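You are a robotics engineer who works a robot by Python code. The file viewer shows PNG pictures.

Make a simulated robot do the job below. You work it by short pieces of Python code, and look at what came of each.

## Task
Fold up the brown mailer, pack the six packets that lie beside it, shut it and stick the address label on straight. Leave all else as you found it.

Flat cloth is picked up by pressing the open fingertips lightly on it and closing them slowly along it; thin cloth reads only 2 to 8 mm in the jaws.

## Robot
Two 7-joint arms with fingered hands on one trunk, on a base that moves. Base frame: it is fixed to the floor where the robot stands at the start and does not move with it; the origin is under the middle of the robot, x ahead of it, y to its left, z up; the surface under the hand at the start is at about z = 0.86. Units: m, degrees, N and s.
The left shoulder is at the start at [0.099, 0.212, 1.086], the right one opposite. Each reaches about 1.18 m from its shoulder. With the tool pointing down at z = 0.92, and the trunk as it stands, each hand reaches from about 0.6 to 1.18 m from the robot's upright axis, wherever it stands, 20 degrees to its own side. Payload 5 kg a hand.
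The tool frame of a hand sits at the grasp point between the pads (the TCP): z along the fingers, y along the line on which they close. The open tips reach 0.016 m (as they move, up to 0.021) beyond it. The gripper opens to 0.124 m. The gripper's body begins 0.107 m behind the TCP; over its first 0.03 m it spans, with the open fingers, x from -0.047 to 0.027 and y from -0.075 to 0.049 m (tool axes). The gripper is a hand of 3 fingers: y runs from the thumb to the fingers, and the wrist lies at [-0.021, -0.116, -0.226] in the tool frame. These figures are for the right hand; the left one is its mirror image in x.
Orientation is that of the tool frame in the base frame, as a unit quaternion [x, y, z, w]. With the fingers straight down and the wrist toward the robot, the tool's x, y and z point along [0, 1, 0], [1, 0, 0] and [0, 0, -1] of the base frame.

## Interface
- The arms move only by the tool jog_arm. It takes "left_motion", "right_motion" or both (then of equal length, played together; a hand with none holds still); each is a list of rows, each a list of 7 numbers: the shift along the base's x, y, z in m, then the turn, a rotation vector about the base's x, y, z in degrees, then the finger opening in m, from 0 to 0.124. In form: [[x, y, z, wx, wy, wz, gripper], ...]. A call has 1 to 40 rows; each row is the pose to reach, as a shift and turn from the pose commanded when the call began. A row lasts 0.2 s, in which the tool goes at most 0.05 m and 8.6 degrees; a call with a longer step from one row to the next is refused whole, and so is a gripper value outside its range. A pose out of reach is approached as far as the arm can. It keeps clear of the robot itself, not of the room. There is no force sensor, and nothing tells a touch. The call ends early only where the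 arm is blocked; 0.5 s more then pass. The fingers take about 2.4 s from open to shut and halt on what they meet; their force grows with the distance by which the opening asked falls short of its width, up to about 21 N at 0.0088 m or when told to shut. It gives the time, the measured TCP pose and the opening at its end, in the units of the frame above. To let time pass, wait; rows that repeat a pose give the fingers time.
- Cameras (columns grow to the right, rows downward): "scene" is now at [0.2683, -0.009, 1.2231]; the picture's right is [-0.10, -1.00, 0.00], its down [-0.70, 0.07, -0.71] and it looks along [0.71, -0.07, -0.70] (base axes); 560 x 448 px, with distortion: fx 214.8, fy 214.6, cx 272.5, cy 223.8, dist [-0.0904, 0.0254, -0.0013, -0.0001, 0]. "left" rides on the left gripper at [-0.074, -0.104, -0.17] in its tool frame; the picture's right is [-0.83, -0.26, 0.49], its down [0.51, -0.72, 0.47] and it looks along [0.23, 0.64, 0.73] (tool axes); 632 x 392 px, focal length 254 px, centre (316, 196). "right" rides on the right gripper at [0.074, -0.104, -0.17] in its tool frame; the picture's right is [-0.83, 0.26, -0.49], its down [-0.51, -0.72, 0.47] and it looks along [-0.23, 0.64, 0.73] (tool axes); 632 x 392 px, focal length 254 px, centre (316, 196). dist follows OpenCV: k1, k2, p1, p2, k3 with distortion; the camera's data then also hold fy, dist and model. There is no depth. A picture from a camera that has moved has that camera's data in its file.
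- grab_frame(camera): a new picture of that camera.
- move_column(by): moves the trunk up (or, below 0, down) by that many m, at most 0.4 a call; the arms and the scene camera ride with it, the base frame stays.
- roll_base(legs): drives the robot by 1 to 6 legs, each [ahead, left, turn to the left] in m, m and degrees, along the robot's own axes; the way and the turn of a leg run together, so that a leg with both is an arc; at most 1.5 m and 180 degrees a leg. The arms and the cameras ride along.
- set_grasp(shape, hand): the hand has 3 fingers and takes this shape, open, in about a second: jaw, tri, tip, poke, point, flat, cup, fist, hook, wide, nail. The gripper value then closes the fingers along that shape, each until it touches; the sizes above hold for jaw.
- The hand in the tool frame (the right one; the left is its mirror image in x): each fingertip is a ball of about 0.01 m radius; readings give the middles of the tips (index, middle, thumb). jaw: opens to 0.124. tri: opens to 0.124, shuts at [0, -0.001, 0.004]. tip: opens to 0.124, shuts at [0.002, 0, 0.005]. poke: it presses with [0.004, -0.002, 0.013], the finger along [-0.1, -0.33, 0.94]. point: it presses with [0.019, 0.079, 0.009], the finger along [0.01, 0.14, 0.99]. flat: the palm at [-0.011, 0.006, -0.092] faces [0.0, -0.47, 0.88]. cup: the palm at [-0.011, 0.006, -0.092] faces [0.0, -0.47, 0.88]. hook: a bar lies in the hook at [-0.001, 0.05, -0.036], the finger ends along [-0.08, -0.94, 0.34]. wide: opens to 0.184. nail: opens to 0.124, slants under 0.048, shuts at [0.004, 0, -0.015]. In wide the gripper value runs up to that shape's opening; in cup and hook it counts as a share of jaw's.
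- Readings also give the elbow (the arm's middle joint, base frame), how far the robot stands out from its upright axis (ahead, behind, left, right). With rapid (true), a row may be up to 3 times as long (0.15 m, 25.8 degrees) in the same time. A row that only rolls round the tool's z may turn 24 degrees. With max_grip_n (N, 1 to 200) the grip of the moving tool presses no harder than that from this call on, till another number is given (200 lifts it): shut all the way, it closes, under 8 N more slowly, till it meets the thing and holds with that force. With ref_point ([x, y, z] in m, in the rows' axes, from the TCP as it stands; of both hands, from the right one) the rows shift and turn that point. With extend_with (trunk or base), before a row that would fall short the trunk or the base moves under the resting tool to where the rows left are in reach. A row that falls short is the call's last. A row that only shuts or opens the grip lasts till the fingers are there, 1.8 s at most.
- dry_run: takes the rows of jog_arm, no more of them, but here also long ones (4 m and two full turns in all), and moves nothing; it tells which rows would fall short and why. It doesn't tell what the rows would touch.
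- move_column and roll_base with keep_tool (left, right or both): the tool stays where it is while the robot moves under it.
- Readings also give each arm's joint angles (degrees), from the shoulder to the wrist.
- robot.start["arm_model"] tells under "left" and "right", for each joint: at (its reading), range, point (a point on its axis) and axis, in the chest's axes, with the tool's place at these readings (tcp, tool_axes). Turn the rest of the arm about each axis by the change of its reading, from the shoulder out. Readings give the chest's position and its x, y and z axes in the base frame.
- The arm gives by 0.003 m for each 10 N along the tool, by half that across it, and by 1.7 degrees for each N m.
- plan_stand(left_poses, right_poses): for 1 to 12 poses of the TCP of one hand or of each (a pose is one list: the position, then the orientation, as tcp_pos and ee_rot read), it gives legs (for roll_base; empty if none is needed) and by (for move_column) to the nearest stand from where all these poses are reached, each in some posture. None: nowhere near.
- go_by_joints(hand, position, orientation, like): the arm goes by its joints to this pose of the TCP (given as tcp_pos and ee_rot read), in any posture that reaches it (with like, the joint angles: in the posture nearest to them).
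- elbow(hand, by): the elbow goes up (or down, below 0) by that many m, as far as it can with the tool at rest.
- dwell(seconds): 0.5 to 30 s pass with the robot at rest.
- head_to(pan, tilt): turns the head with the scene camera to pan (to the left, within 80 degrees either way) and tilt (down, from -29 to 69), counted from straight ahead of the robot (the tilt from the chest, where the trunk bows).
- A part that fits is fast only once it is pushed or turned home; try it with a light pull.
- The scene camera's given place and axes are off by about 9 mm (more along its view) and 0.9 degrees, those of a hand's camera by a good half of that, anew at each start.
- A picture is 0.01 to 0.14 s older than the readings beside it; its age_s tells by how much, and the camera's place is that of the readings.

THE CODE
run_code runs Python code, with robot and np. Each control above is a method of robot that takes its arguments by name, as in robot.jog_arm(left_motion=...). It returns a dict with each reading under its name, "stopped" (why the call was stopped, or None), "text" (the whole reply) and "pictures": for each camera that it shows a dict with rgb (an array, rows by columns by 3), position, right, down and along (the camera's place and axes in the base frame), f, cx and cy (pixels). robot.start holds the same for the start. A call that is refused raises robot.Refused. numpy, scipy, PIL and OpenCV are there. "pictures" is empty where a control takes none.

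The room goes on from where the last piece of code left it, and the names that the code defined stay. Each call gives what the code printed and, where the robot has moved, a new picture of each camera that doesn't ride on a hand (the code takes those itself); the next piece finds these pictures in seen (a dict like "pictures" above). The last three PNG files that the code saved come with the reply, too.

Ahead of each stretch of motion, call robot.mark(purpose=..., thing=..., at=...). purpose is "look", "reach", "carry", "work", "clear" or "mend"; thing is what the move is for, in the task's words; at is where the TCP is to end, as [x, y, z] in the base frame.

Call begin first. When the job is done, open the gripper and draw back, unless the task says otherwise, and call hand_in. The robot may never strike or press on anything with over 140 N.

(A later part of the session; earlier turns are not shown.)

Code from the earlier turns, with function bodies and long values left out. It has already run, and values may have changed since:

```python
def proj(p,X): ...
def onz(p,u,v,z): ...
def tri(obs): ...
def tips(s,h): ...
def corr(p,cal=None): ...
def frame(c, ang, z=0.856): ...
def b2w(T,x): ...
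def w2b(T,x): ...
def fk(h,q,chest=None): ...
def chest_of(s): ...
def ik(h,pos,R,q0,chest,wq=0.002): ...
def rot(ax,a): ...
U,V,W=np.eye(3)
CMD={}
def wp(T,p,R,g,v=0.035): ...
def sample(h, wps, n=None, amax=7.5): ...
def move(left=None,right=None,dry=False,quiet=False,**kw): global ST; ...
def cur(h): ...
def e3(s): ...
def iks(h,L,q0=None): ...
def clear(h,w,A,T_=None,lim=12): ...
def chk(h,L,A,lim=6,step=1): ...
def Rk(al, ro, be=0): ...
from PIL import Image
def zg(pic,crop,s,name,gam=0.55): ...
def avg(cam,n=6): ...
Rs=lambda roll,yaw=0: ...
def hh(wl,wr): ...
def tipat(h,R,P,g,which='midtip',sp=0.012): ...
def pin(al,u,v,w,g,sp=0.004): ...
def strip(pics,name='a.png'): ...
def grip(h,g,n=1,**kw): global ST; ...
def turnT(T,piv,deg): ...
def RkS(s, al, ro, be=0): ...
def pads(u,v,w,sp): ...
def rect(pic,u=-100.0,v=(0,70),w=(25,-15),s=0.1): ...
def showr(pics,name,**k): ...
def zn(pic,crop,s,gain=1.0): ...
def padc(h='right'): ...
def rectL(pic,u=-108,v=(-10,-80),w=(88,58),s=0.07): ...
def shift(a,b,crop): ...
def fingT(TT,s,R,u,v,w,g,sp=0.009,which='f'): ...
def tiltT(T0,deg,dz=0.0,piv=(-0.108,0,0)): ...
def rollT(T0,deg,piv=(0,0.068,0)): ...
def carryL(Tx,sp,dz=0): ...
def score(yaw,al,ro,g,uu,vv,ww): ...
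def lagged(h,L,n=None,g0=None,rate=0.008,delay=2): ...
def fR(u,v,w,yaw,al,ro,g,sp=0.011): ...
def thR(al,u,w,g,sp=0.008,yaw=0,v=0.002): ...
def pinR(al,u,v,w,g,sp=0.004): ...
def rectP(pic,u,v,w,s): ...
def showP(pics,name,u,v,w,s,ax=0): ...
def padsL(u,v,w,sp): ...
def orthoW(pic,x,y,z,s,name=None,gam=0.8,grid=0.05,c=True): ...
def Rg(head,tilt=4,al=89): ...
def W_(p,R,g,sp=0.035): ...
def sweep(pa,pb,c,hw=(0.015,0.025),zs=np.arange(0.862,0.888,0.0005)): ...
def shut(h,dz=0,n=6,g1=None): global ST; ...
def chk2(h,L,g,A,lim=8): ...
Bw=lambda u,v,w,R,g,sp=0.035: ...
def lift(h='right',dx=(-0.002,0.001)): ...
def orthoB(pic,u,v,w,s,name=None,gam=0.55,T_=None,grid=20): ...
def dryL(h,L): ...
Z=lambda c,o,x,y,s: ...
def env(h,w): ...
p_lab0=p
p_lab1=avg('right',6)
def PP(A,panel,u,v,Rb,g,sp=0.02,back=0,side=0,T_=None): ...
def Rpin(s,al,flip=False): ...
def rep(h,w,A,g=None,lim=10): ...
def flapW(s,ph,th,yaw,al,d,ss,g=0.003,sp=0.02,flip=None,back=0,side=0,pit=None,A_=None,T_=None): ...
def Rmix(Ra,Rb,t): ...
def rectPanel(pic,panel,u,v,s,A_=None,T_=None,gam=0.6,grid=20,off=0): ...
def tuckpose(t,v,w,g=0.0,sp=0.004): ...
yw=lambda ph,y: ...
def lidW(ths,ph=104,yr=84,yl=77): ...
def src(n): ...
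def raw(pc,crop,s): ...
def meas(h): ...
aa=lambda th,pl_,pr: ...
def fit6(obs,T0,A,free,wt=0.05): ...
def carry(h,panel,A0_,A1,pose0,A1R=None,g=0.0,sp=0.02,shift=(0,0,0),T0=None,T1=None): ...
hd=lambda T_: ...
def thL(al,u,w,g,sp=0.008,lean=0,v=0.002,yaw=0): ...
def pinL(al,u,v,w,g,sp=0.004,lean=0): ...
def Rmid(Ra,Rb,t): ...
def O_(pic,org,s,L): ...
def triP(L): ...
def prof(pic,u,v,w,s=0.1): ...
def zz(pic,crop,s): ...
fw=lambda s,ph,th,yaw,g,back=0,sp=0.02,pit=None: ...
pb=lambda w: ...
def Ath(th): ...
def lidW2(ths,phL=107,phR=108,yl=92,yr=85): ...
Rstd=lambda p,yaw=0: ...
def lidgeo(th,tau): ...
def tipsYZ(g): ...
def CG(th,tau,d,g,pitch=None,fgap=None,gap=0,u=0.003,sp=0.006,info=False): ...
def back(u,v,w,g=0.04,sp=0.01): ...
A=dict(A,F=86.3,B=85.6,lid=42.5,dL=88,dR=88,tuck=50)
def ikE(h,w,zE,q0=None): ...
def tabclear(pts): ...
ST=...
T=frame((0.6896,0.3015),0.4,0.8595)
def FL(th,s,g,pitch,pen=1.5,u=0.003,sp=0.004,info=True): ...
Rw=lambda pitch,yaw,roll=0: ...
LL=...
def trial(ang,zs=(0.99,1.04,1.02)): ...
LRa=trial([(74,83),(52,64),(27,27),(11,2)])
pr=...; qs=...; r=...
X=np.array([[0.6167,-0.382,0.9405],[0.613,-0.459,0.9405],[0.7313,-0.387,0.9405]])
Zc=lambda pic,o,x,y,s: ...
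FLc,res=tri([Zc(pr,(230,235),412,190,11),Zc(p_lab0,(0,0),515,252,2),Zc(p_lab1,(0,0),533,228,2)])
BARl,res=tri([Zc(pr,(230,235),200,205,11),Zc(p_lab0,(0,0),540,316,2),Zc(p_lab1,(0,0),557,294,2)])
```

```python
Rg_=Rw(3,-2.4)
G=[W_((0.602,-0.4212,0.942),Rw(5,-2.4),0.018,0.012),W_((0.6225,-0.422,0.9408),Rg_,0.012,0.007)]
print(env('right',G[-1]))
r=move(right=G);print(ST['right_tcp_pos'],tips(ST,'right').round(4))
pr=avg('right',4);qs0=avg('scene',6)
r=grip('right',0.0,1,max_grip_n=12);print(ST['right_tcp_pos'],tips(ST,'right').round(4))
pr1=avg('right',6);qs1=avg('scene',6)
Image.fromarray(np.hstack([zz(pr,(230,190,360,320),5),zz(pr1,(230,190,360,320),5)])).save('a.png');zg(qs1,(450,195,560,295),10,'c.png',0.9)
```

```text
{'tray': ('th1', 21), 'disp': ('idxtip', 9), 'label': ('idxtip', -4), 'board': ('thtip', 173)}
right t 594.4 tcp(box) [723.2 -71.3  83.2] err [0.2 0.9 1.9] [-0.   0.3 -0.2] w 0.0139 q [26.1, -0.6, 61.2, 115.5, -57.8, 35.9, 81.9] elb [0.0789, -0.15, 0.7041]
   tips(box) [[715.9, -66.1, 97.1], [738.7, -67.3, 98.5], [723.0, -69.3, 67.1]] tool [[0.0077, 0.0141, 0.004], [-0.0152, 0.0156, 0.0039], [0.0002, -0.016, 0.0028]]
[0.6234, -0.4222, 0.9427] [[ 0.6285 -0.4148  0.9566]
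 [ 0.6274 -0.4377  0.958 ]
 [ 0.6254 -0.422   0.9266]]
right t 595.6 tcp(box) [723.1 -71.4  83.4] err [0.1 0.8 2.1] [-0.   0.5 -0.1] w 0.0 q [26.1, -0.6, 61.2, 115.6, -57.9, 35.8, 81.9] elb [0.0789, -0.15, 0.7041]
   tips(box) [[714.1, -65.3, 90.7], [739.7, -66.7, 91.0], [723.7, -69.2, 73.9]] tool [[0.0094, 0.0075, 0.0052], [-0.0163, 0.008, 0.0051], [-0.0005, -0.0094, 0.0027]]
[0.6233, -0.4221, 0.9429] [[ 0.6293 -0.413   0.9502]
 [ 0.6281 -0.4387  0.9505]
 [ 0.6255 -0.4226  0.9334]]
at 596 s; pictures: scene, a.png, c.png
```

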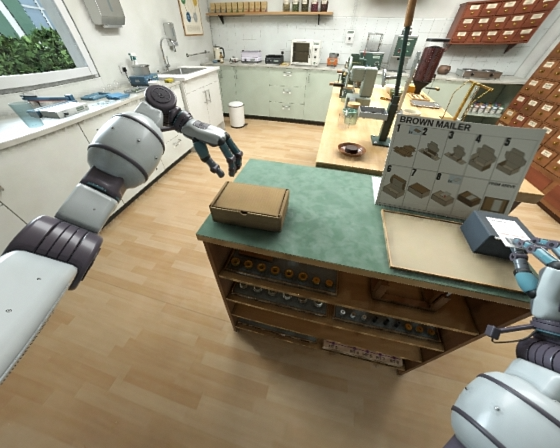

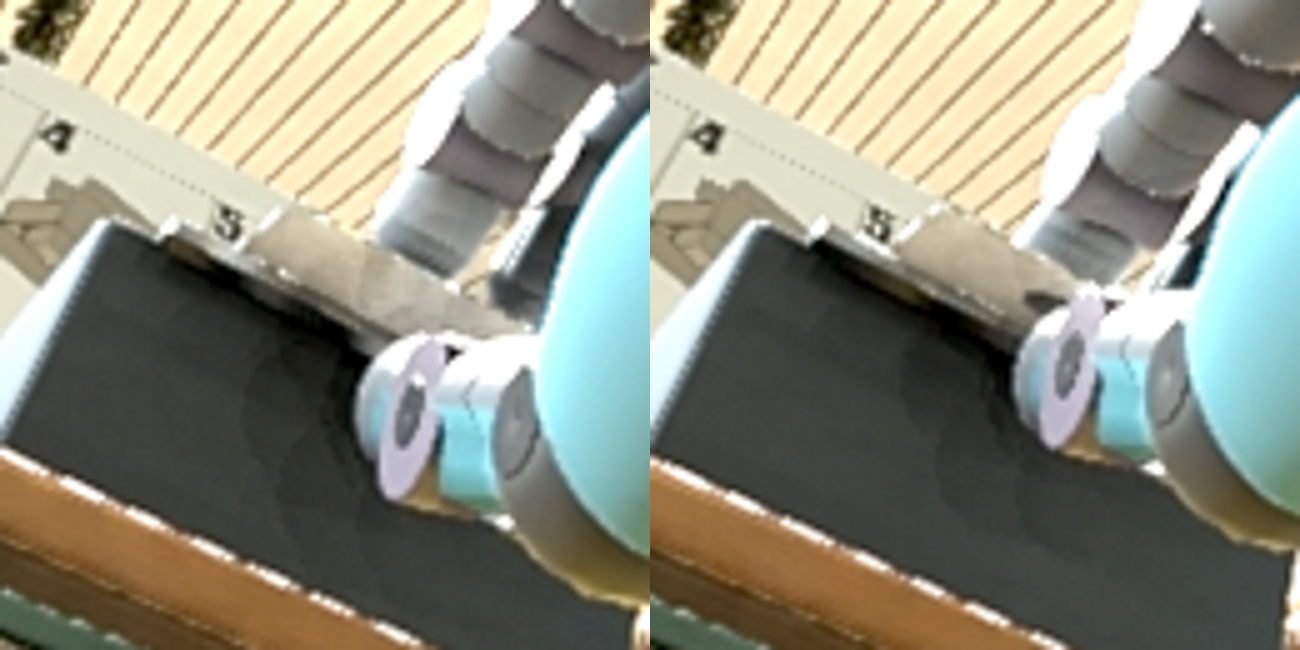

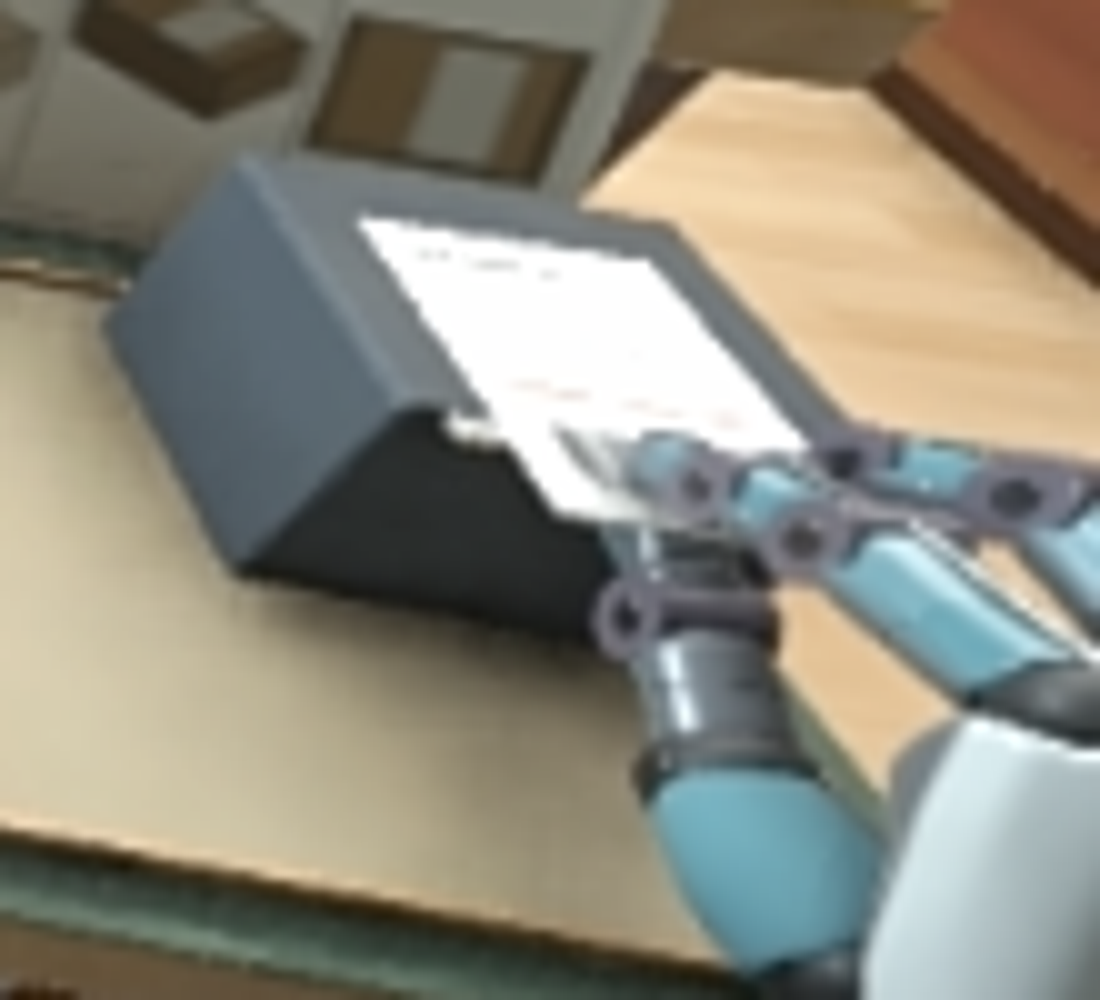

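```python
p0_=CMD['right'][0].copy()
G=[W_(p0_+[-0.003,0,0.006],Rw(1,-2.4),0.0,0.003),W_(p0_+[-0.012,0.0005,0.018],Rw(-2,-2.4),0.0,0.005),W_(p0_+[-0.02,0.001,0.04],Rw(-2,-2.4),0.0,0.008)]
robot.mark(purpose='carry',thing='address label',at=[float(x) for x in b2w(T,np.array([0.017,-0.05,0.096]))])
r=move(right=G);print(ST['right_tcp_pos'],tips(ST,'right').round(4))
pr2=avg('right',6);qs2=avg('scene',6)
zg(pr2,(180,150,380,350),5,'a.png',0.8);zg(qs2,(450,175,560,295),9,'c.png',0.9)
```

```text
right t 597.9 tcp(box) [720.8 -91.4 122.6] err [-1.1  0.7  1.3] [0.  0.3 0.2] w 0.0 q [25.2, -0.3, 61.6, 118.4, -51.6, 35.2, 79.0] elb [0.0729, -0.1573, 0.7007]
   tips(box) [[713.1, -86.7, 128.5], [737.3, -88.0, 129.0], [721.4, -88.4, 113.3]] tool [[0.0079, 0.0057, 0.0046], [-0.0163, 0.0063, 0.0044], [-0.0005, -0.0094, 0.0027]]
[0.6032, -0.4199, 0.9821] [[ 0.6079 -0.4122  0.988 ]
 [ 0.6067 -0.4364  0.9885]
 [ 0.6062 -0.4205  0.9728]]
at 598 s; pictures: scene, a.png, c.png
```

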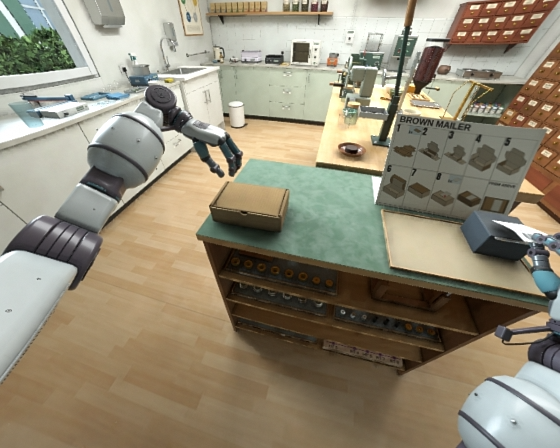

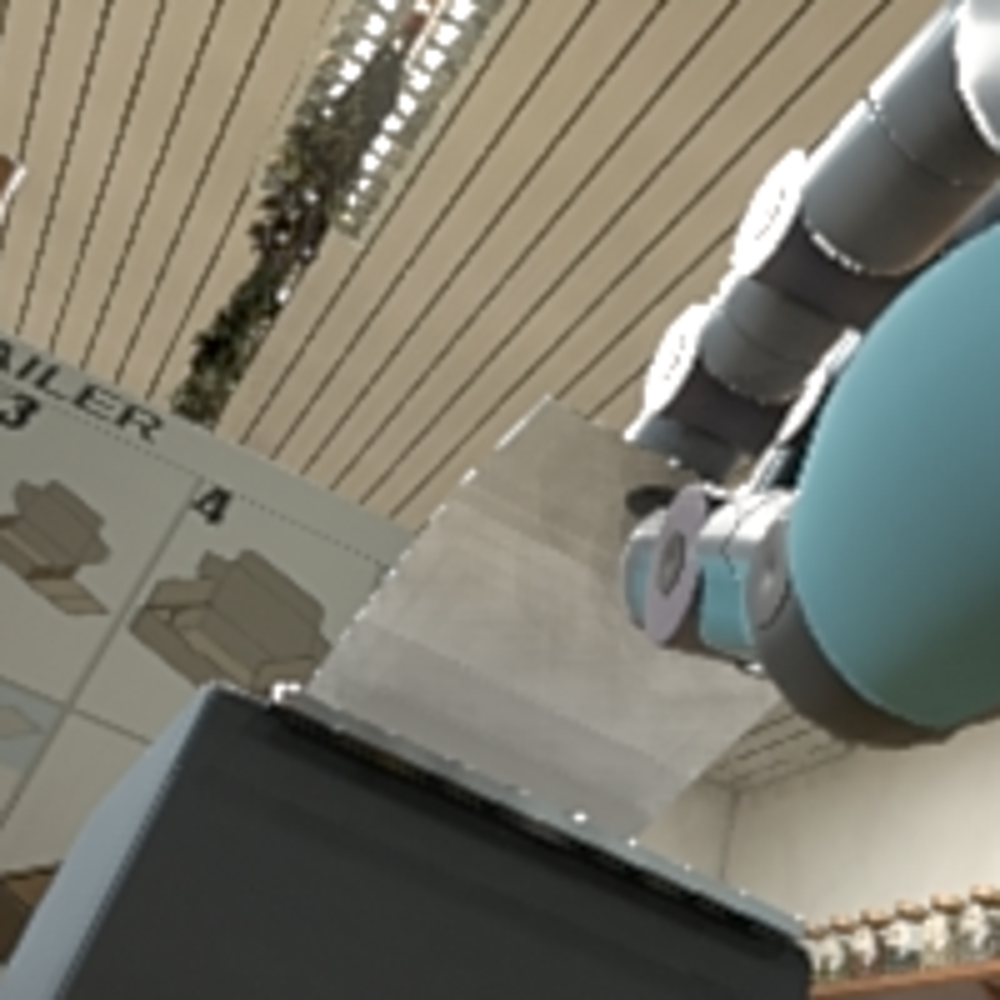

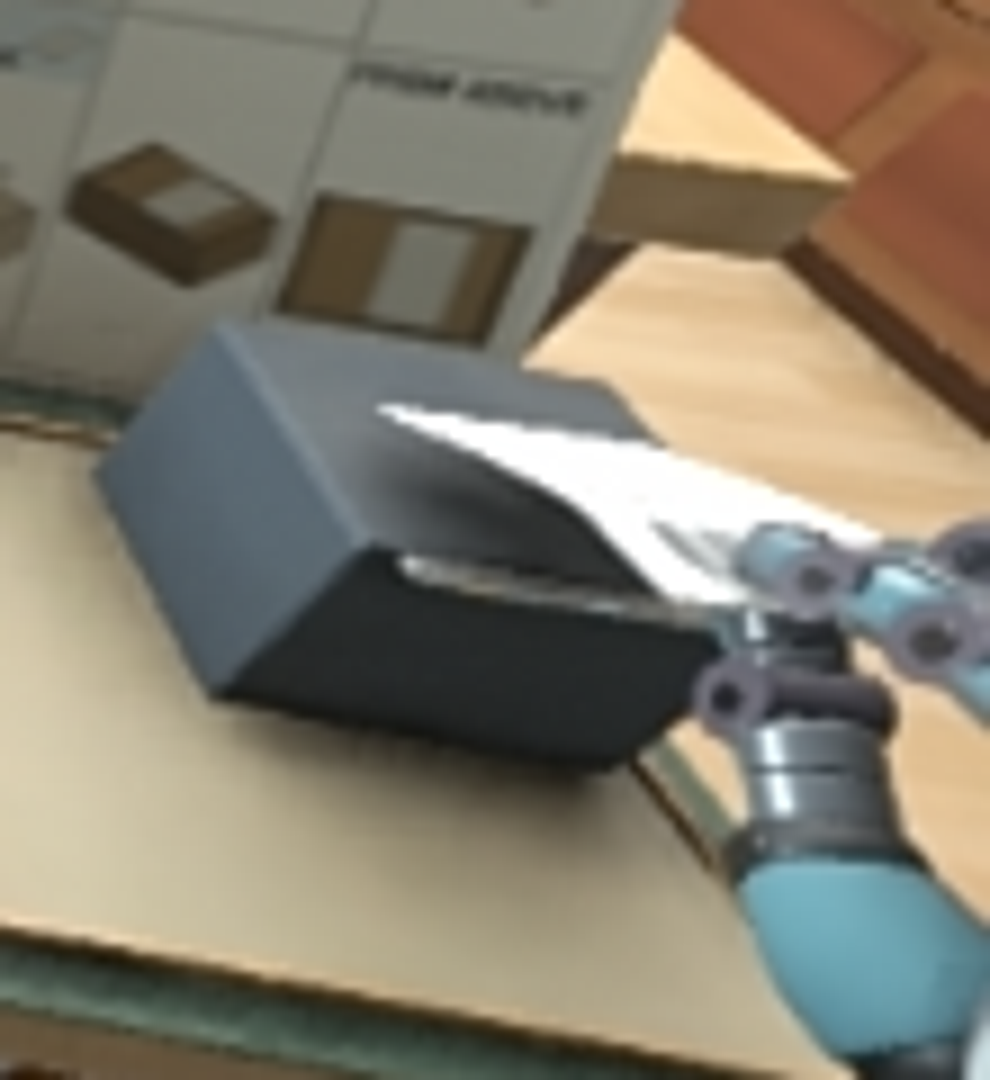

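```python
def camfore(h,w,q0=None):
    q,_,_=ik(h,w[0],w[1],np.array(ST[h+'_joint angles'] if q0 is None else q0,float),chest_of(ST),wq=0.01);pts=fk(h,q,chest_of(ST))[2];c=w[0]+w[1]@np.array([0.074*(1 if h=='right' else -1),-0.104,-0.17])
    S_=np.linspace(pts[3],pts[6],40);return q.round(),pts[3].round(2),round(np.linalg.norm(S_-c,axis=1).min()*1000)
print('now',camfore('left',CMD['left']))
for al,p in ((85,(-0.075,0.035,0.112)),(75,(-0.06,0.0,0.10)),(88,(-0.04,0.02,0.105)),(88,(0.017,0.04,0.08)),(88,(0.017,-0.04,0.08))):
    for yaw in (0,15,30): print(al,p,yaw,camfore('left',wp(T,p,rot(W,yaw)@RkS(-1,al,90),0.02)))
p1_=CMD['right'][0].copy()
C=[W_(p1_+[-0.004,0.004,0.035],Rw(-2,-2.4),0.0,0.014),W_((0.60,-0.33,1.03),Rw(-1,-2),0.0,0.035),W_((0.615,0.0,1.03),Rw(2,-1),0.0,0.045),W_((0.632,0.22,1.015),Rw(5,0.4),0.0,0.04),W_(b2w(T,np.array([0.017,-0.052,0.135])),Rw(6,0.4),0.0,0.02)]
P=sample('right',C,sample('right',C));q=np.array(ST['right_joint angles'],float)
for i,w in enumerate(P):
    q,ep,ea=ik('right',w[0],w[1],q,chest_of(ST),wq=0.01);pts=fk('right',q,chest_of(ST))[2]
    if i%2==0 or i==len(P)-1: print(q.round(),pts[3].round(2),pts[6].round(2),tabclear(pts),clear('right',w,A,lim=25))
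r=move(right=C,dry=True)
```

```text
now (array([ 97.,  22., -39.,  63., 104., -99., -70.]), array([0.32, 0.57, 1.02]), 10)
85 (-0.075, 0.035, 0.112) 0 (array([100.,  22., -45.,  66.,  96., -99., -67.]), array([0.33, 0.56, 1.04]), 11)
85 (-0.075, 0.035, 0.112) 15 (array([ 97.,  25., -43.,  74.,  91., -91., -52.]), array([0.3 , 0.58, 1.02]), 33)
85 (-0.075, 0.035, 0.112) 30 (array([ 93.,  27., -41.,  82.,  84., -84., -37.]), array([0.28, 0.6 , 1.  ]), 58)
75 (-0.06, 0.0, 0.1) 0 (array([ 93.,  24., -40.,  73., 102., -96., -65.]), array([0.3 , 0.58, 0.99]), 12)
75 (-0.06, 0.0, 0.1) 15 (array([ 89.,  28., -38.,  82.,  97., -86., -52.]), array([0.26, 0.6 , 0.97]), 35)
75 (-0.06, 0.0, 0.1) 30 (array([ 84.,  30., -35.,  91.,  87., -78., -37.]), array([0.24, 0.61, 0.95]), 60)
88 (-0.04, 0.02, 0.105) 0 (array([ 99.,  22., -46.,  72.,  94., -98., -62.]), array([0.33, 0.56, 1.03]), 18)
88 (-0.04, 0.02, 0.105) 15 (array([ 96.,  24., -45.,  79.,  89., -90., -47.]), array([0.31, 0.58, 1.01]), 41)
88 (-0.04, 0.02, 0.105) 30 (array([ 93.,  26., -42.,  86.,  80., -86., -32.]), array([0.29, 0.59, 0.99]), 64)
88 (0.017, 0.04, 0.08) 0 (array([ 98.,  17., -49.,  70.,  91., -94., -61.]), array([0.35, 0.53, 1.02]), 19)
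88 (0.017, 0.04, 0.08) 15 (array([ 95.,  20., -47.,  77.,  85., -87., -46.]), array([0.33, 0.54, 1.  ]), 44)
88 (0.017, 0.04, 0.08) 30 (array([ 92.,  21., -45.,  84.,  76., -83., -30.]), array([0.31, 0.55, 0.98]), 67)
88 (0.017, -0.04, 0.08) 0 (array([ 92.,  24., -47.,  87.,  93., -94., -53.]), array([0.3 , 0.57, 0.98]), 32)
88 (0.017, -0.04, 0.08) 15 (array([ 89.,  26., -44.,  93.,  86., -88., -38.]), array([0.28, 0.58, 0.97]), 55)
88 (0.017, -0.04, 0.08) 30 (array([ 86.,  26., -41.,  99.,  76., -86., -23.]), array([0.26, 0.58, 0.95]), 74)
[ 24.   0.  61. 120. -52.  34.  80.] [ 0.07 -0.16  0.7 ] [ 0.42 -0.43  0.91] 118 {}
[ 23.   1.  59. 123. -54.  30.  83.] [ 0.06 -0.17  0.71] [ 0.42 -0.42  0.93] 129 {}
[ 21.  -2.  53. 130. -59.  24.  84.] [ 0.04 -0.15  0.71] [ 0.42 -0.35  0.94] 136 {}
[ 20.  -7.  43. 135. -66.  19.  81.] [ 0.02 -0.11  0.71] [ 0.42 -0.27  0.95] 135 {}
[ 19. -11.  31. 139. -69.  13.  75.] [ 0.   -0.07  0.71] [ 0.42 -0.18  0.95] 134 {}
[ 18. -15.  19. 139. -68.   8.  62.] [-0.01 -0.03  0.72] [ 0.43 -0.1   0.95] 134 {}
[ 19. -21.   9. 137. -62.   8.  44.] [-0.01  0.02  0.74] [ 0.43 -0.01  0.95] 132 {}
[ 19. -23.  -0. 133. -21.   6.  -6.] [-0.01  0.04  0.74] [0.44 0.06 0.95] 127 {}
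[ 21. -23.  -9. 127.  29.  10. -61.] [-0.    0.05  0.74] [0.44 0.14 0.95] 122 {}
[ 25. -22. -16. 121.  46.  17. -82.] [0.02 0.05 0.74] [0.44 0.21 0.95] 117 {}
[ 29. -15. -23. 117.  61.  28. -94.] [0.07 0.02 0.72] [0.45 0.24 0.94] 109 {}
[ 31. -13. -26. 114.  64.  32. -97.] [0.09 0.01 0.72] [0.45 0.26 0.93] 105 {}
22 rows: every row is in reach
right fingertips at the last pose, as now bent (base frame): [[0.645, 0.293, 1.001], [0.645, 0.269, 1.002], [0.641, 0.285, 0.986]]
at 598 s; pictures: scene
```

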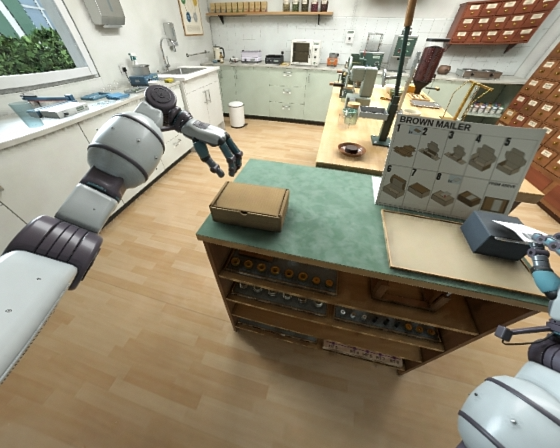

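```python
RLp=lambda yaw,al=89:rot(W,yaw)@RkS(-1,al,90)
LL=[wp(T,(-0.062,0.04,0.122),RLp(50,86),0.02,0.02)]
print(camfore('left',LL[0]),hh(LL[0],C[-1]),clear('left',LL[0],A,lim=50))
r=move(left=LL,right=C,dry=True)
if 'every row is in reach' in r['text']:
    r=move(left=LL,right=C)
    pr=avg('right',6);pL=avg('left',6);qs=avg('scene',10)
    Image.fromarray(pr['rgb'].clip(0,255).astype('uint8')).resize((1264,784),Image.BICUBIC).save('a.png')
    Image.fromarray(pL['rgb'].clip(0,255).astype('uint8')).resize((1264,784),Image.BICUBIC).save('b.png')
    zg(qs,(195,140,305,245),10,'c.png',0.9)
```

```text
(array([ 90.,  26., -38.,  90.,  67., -83., -14.]), array([0.28, 0.59, 0.98]), 84) ('th1', 'idxtip', 87) {'B': ('midtip', 43), 'lid': ('thtip', 42), 'sL': ('thtip', 48), 'iL': ('thtip', 48), 'dL': ('thtip', 47)}
22 rows: every row is in reach
left fingertips at the last pose, as now bent (base frame): [[0.739, 0.345, 0.978], [0.755, 0.363, 0.978], [0.713, 0.377, 0.977]]
right fingertips at the last pose, as now bent (base frame): [[0.645, 0.293, 1.001], [0.645, 0.269, 1.002], [0.641, 0.285, 0.986]]
left t 605.8 tcp(box) [-60.8  40.6 120.5] err [ 1.2  0.6 -1.5] [ 0.2 -0.1  0.1] w 0.0211 q [94.6, 30.7, -46.6, 90.4, 73.2, -76.4, -11.8] elb [0.2646, 0.615, 1.0096]
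   tips(box) [[-42.3, 50.2, 117.0], [-59.5, 66.2, 117.0], [-73.4, 25.4, 115.5]] tool [[-0.0081, 0.0189, 0.0049], [0.0154, 0.0201, 0.005], [-0.0001, -0.0201, 0.0035]]
right t 605.8 tcp(box) [ 17.2 -51.1 136.6] err [0.2 0.9 1.6] [ 0.1  0.1 -0.1] w 0.0 q [47.5, 9.4, -45.9, 113.9, 88.1, 61.0, -106.1] elb [0.262, -0.1185, 0.731]
   tips(box) [[7.6, -45.6, 142.2], [32.3, -46.9, 143.6], [17.7, -49.4, 127.0]] tool [[0.0097, 0.0061, 0.0049], [-0.015, 0.0074, 0.0035], [-0.0005, -0.0094, 0.0027]]
at 606 s; pictures: scene, a.png, b.png, c.png
```

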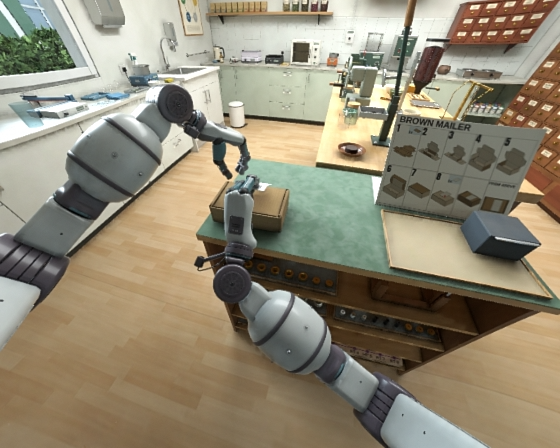

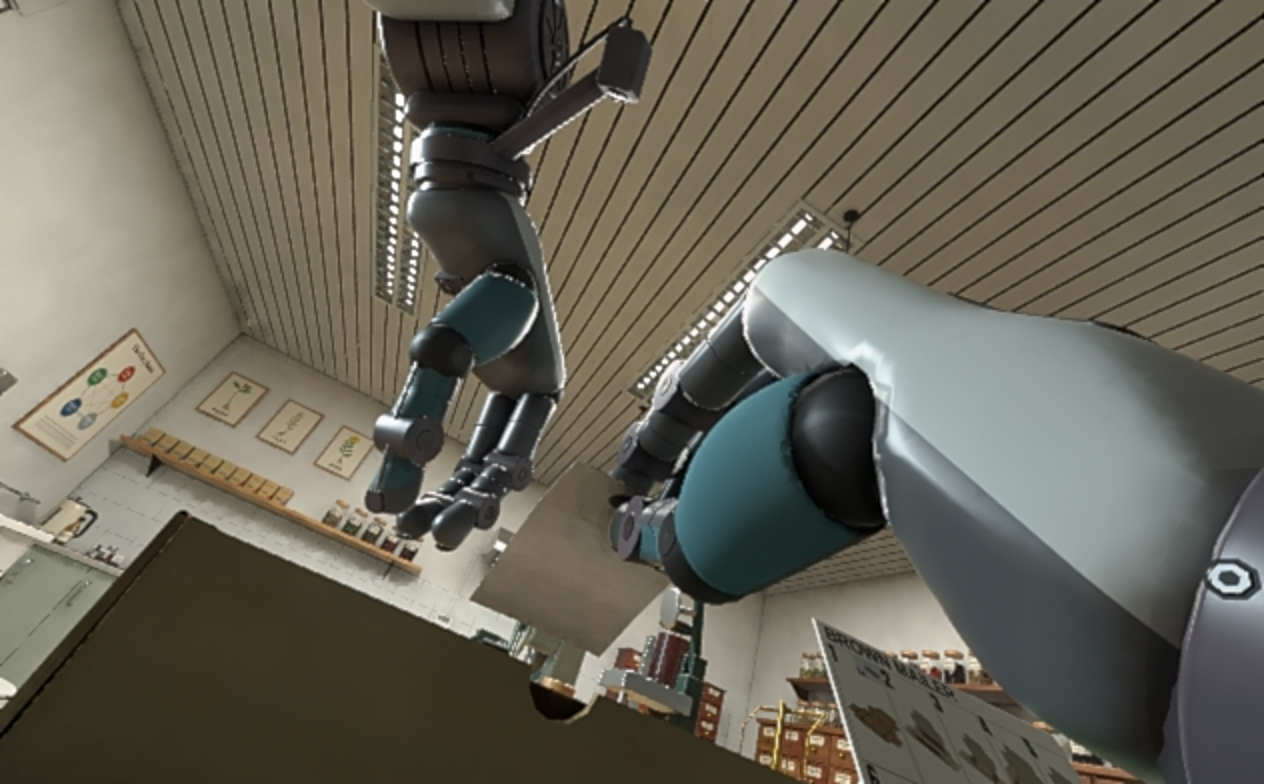

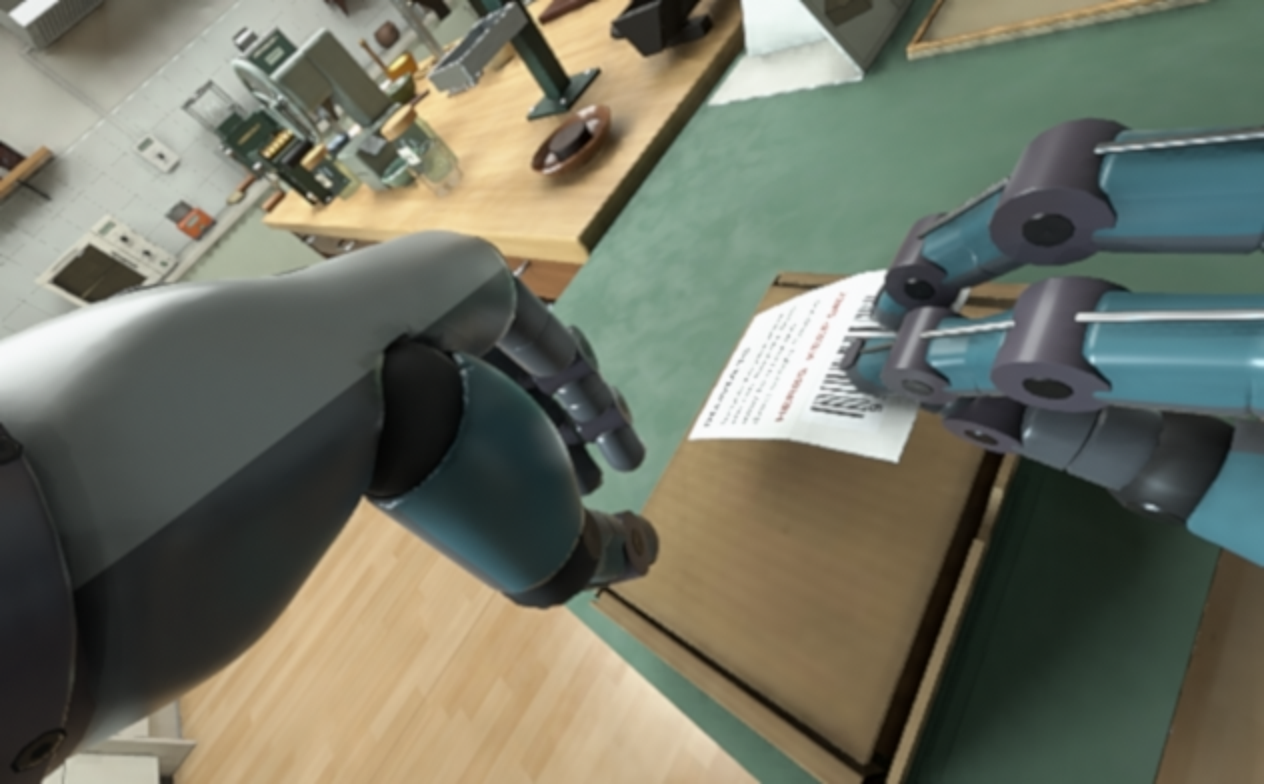

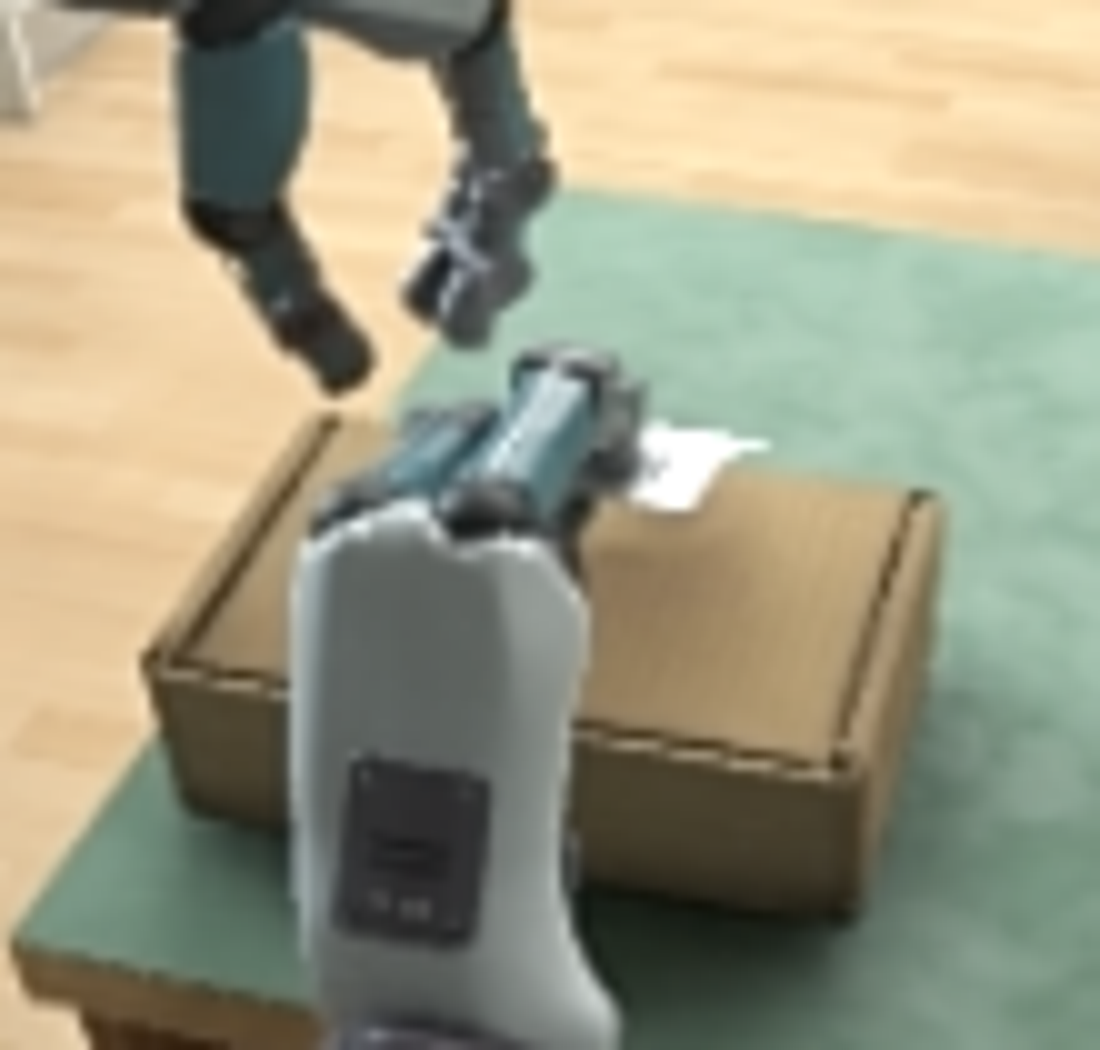

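```python
zg(pL,(290,120,530,392),4,'b.png',0.75);zg(pr,(225,220,345,370),8,'a.png',0.7);zg(pL,(335,125,475,240),9,'c.png',1.0)
```

```text
at 606 s; pictures: b.png, a.png, c.png
```

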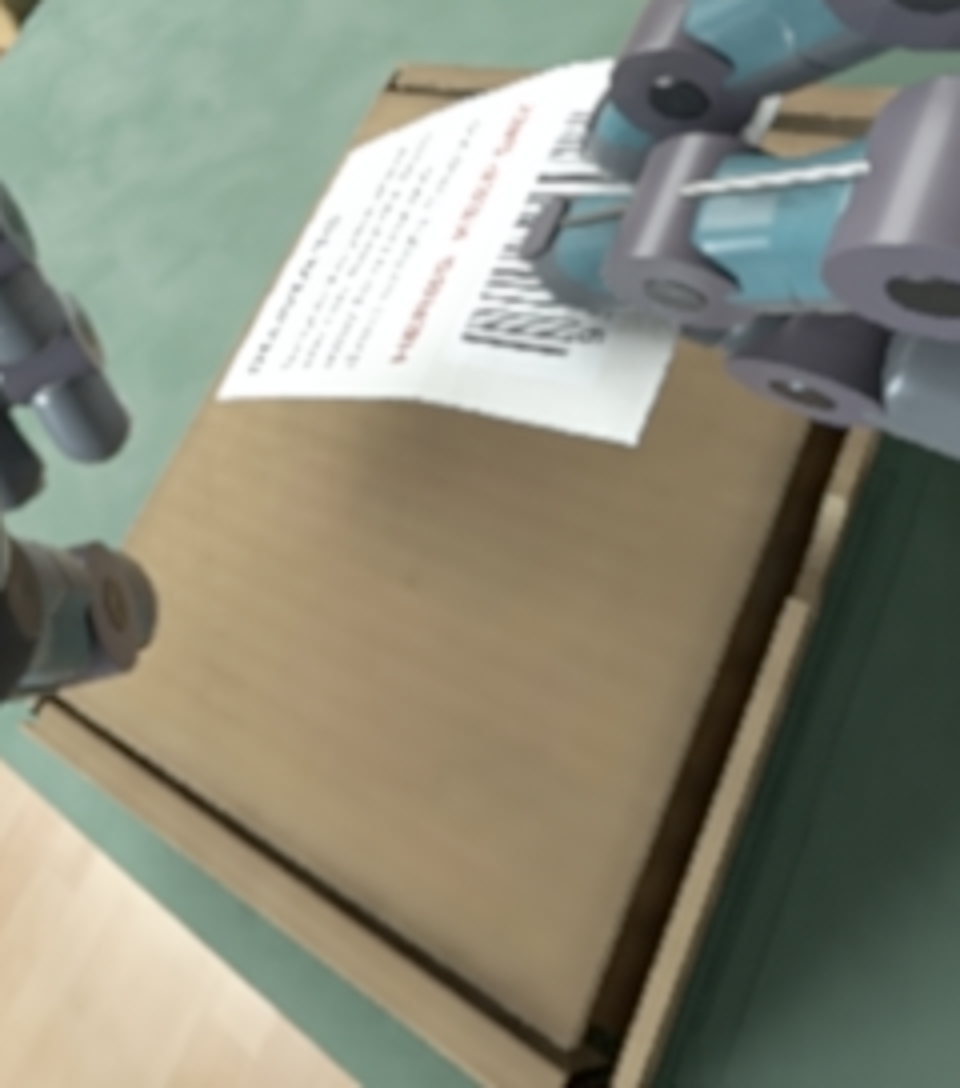

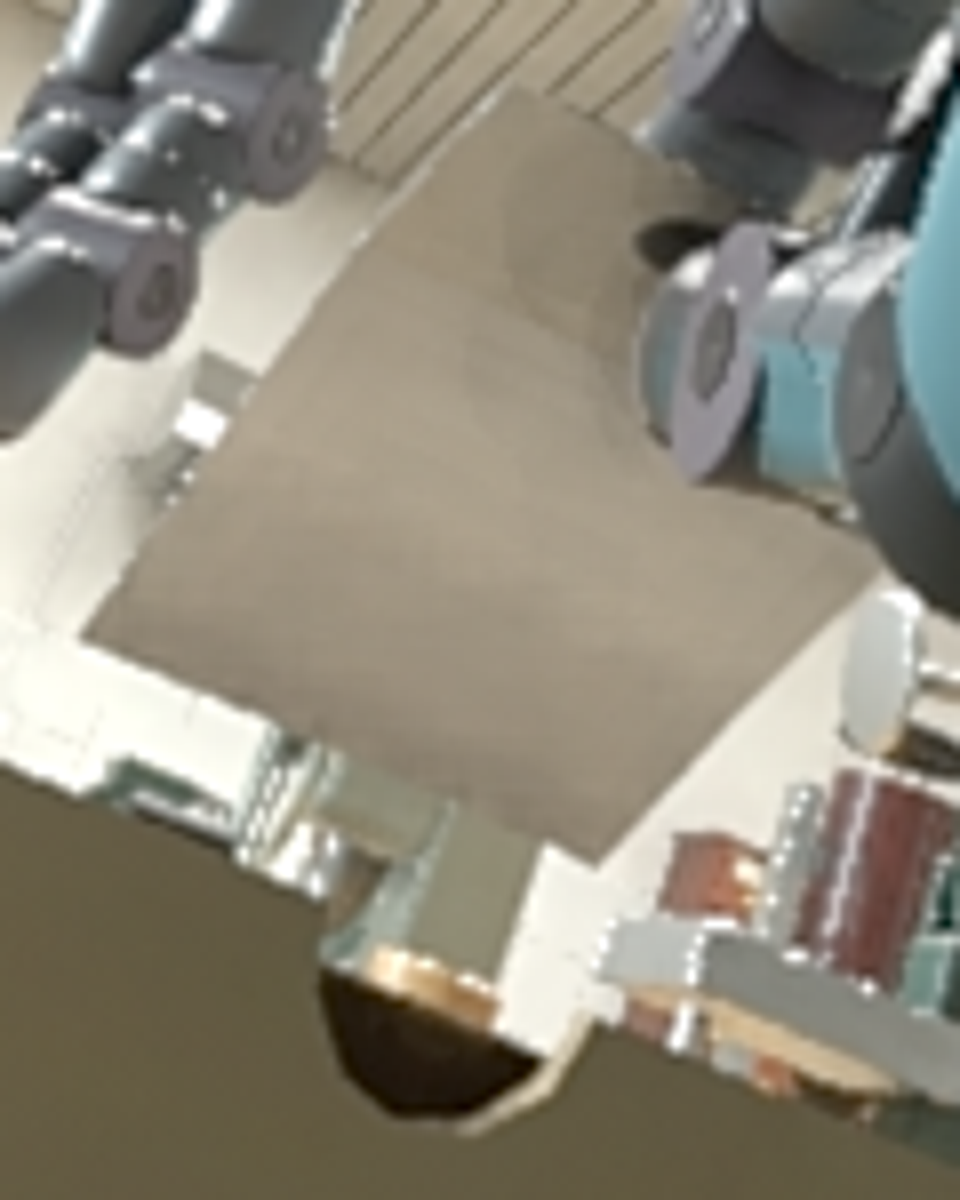

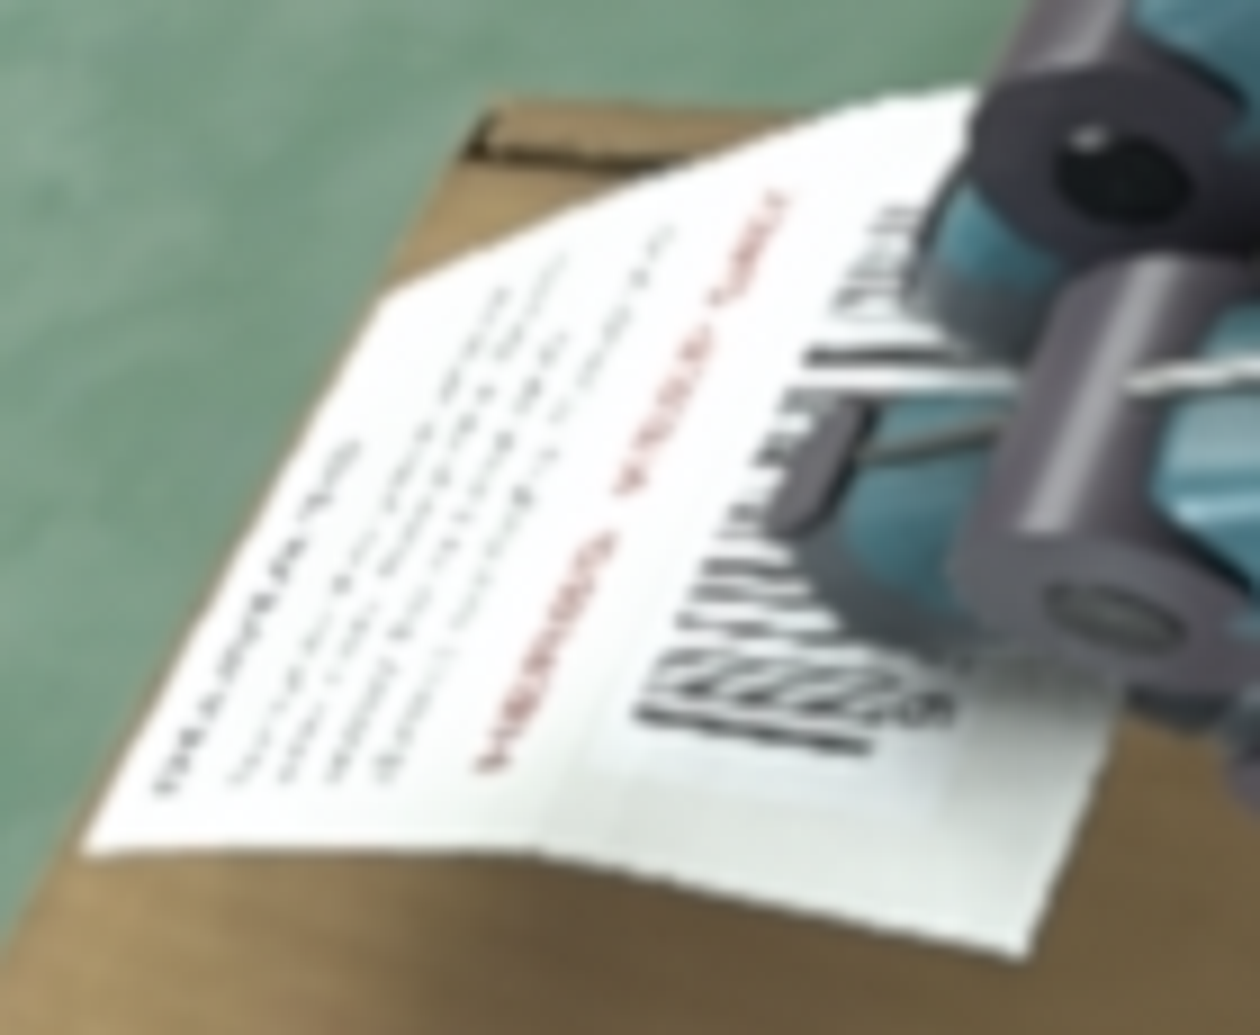

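```python
Bx=lambda X:(w2b(T,X)*1000).round(1)
for nm,ob_ in (('front-left',[Zc(pL,(335,125),1027,962,9),Zc(pr,(225,220),515,83,8)]),('back-left',[Zc(pL,(335,125),78,856,9),Zc(pr,(225,220),80,637,8)]),('back-right',[Zc(pL,(335,125),383,298,9),Zc(pr,(225,220),597,867,8)]),('back-right3',[Zc(pL,(335,125),383,298,9),Zc(pr,(225,220),597,867,8),Zc(qs,(195,140),770,443,10)]),('bend-left',[Zc(pL,(335,125),535,853,9),Zc(pr,(225,220),352,250,8)]),('front-right',[Zc(pL,(290,120),780,100,4),Zc(qs,(195,140),692,510,10)])):
    X,res=tri(ob_);print(nm,Bx(X),res)
for nm,(x,y) in dict(lidBL=(52,697),lidFL=(578,1050),lidBR=(387,92),lidF_mid=(812,422),wallBL=(20,724),wallBR=(398,66)).items(): print(nm,Bx(onz(*Zc(pL,(290,120),x,y,4),0.9245)))
for nm,(x,y) in dict(lidBL=(340,420),lidFL=(185,660),lidBR=(910,492),lidFR=(832,760)).items(): print('scene',nm,Bx(onz(*Zc(qs,(195,140),x,y,10),0.9245)))
```

```text
front-left [-17.1 -59.1 135. ] [array([-2. ,  2.5]), array([2.4, 0.2])]
back-left [-16.7  45.4  89.5] [array([-0.7,  1.1]), array([1.3, 0.3])]
back-right [60.  45.4 90. ] [array([-1.1,  1.5]), array([1.8, 0. ])]
back-right3 [58.7 43.8 90.2] [array([-0.4,  2.6]), array([ 1.5, -0.6]), array([ 0.4, -0.2])]
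bend-left [-16.9 -20.9 126.5] [array([-2. ,  3.1]), array([3. , 0.5])]
front-right [ 56.4 -56.6 131. ] [array([-2. , -3.2]), array([-0.6,  0.7])]
lidBL [-96.4  63.6  65. ]
lidFL [-94.7 -67.   65. ]
lidBR [103.2  62.4  65. ]
lidF_mid [ 28.2 -67.9  65. ]
wallBL [-106.2   68.3   65. ]
wallBR [113.6  63.5  65. ]
scene lidBL [-96.1  62.9  65. ]
scene lidFL [-95.7 -68.1  65. ]
scene lidBR [99.9 61.5 65. ]
scene lidFR [100.1 -71.1  65. ]
at 606 s; pictures: none, as the robot has not moved
```

```python
T2=frame(b2w(T,np.array([0.0027,-0.0043,0]))[:2],0.2,0.8595)
cr,Rr=cur('right');print(cr*1000)
Rlab=lambda p:T[:3,:3].T@Rw(p,0.3)
# far edge (45.4,89.7) -> (54.5,65.3); then pivot about it
D=[wp(T,cr+[-0.0005,0.007,-0.014],Rlab(6),0.0,0.007),wp(T,cr+[-0.0008,0.009,-0.0245],Rlab(6),0.0,0.004),wp(T,cr+[-0.0008,0.0052,-0.0365],Rlab(11),0.0,0.004)]
for w in D: print((w2b(T,w[0])*1000).round(1),clear('right',w,A,T_=T2,lim=15))
Rpl=RLp(50,90)
LL=[wp(T,(0.0,0.036,0.118),Rpl,0.008,0.012),wp(T,(0.019,0.031,0.102),Rpl,0.008,0.008)]
print(hh(LL[-1],D[-1]),hh(wp(T,(0.019,0.031,0.078),Rpl,0.008),D[-1]));iks('right',D)
robot.mark(purpose='carry',thing='address label',at=[float(x) for x in D[-1][0]])
r=move(right=D,left=LL)
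pr=avg('right',4);pL=avg('left',6);qs=avg('scene',8)
Image.fromarray(pL['rgb'].clip(0,255).astype('uint8')).resize((1264,784),Image.BICUBIC).save('b.png');zg(qs,(195,140,305,245),10,'c.png',0.9)
```

```text
[ 17. -52. 135.]
[ 16.5 -45.  121. ] {}
[ 16.2 -43.  110.5] {'F': ('th1', 8), 'lid': ('th1', 11), 'tuck': ('th1', 11)}
[ 16.2 -46.8  98.5] {'F': ('th1', 1), 'lid': ('th2', 3), 'tuck': ('th2', 3)}
('th2', 'idxtip', 31) ('th1', 'idxtip', 25)
[  47.   10.  -46.  112.   87.   61. -104.] 0.0 0.0 elb [ 0.26 -0.12  0.73] wrist(box) [  37. -234.   58.]
[  47.   10.  -46.  111.   87.   62. -102.] 0.0 0.0 elb [ 0.26 -0.13  0.73] wrist(box) [  37. -232.   47.]
[  46.    9.  -45.  113.   91.   62. -107.] 0.0 0.0 elb [ 0.25 -0.12  0.73] wrist(box) [  37. -241.   52.]
left t 608.0 tcp(box) [ 18.9  30.3 101.7] err [-0.1 -0.7 -0.3] [ 0.2 -0.2  0. ] w 0.0099 q [95.6, 25.7, -51.6, 93.1, 68.1, -78.6, -3.3] elb [0.2968, 0.5826, 1.0088]
   tips(box) [[34.0, 35.5, 96.9], [15.0, 50.2, 97.2], [9.3, 18.6, 98.6]] tool [[-0.0082, 0.0137, 0.0049], [0.0158, 0.0128, 0.0046], [-0.0001, -0.0151, 0.003]]
right t 608.0 tcp(box) [ 15.2 -46.5 100.7] err [-1.   0.3  2.2] [ 0.   0.1 -0.1] w 0.0 q [45.4, 8.4, -44.7, 112.9, 91.1, 60.8, -106.8] elb [0.2419, -0.1148, 0.7226]
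   tips(box) [[5.5, -40.5, 105.8], [30.8, -40.8, 107.0], [15.7, -45.6, 91.0]] tool [[0.0097, 0.0061, 0.0049], [-0.0156, 0.0073, 0.0045], [-0.0005, -0.0094, 0.0027]]
at 608 s; pictures: scene, b.png, c.png
```

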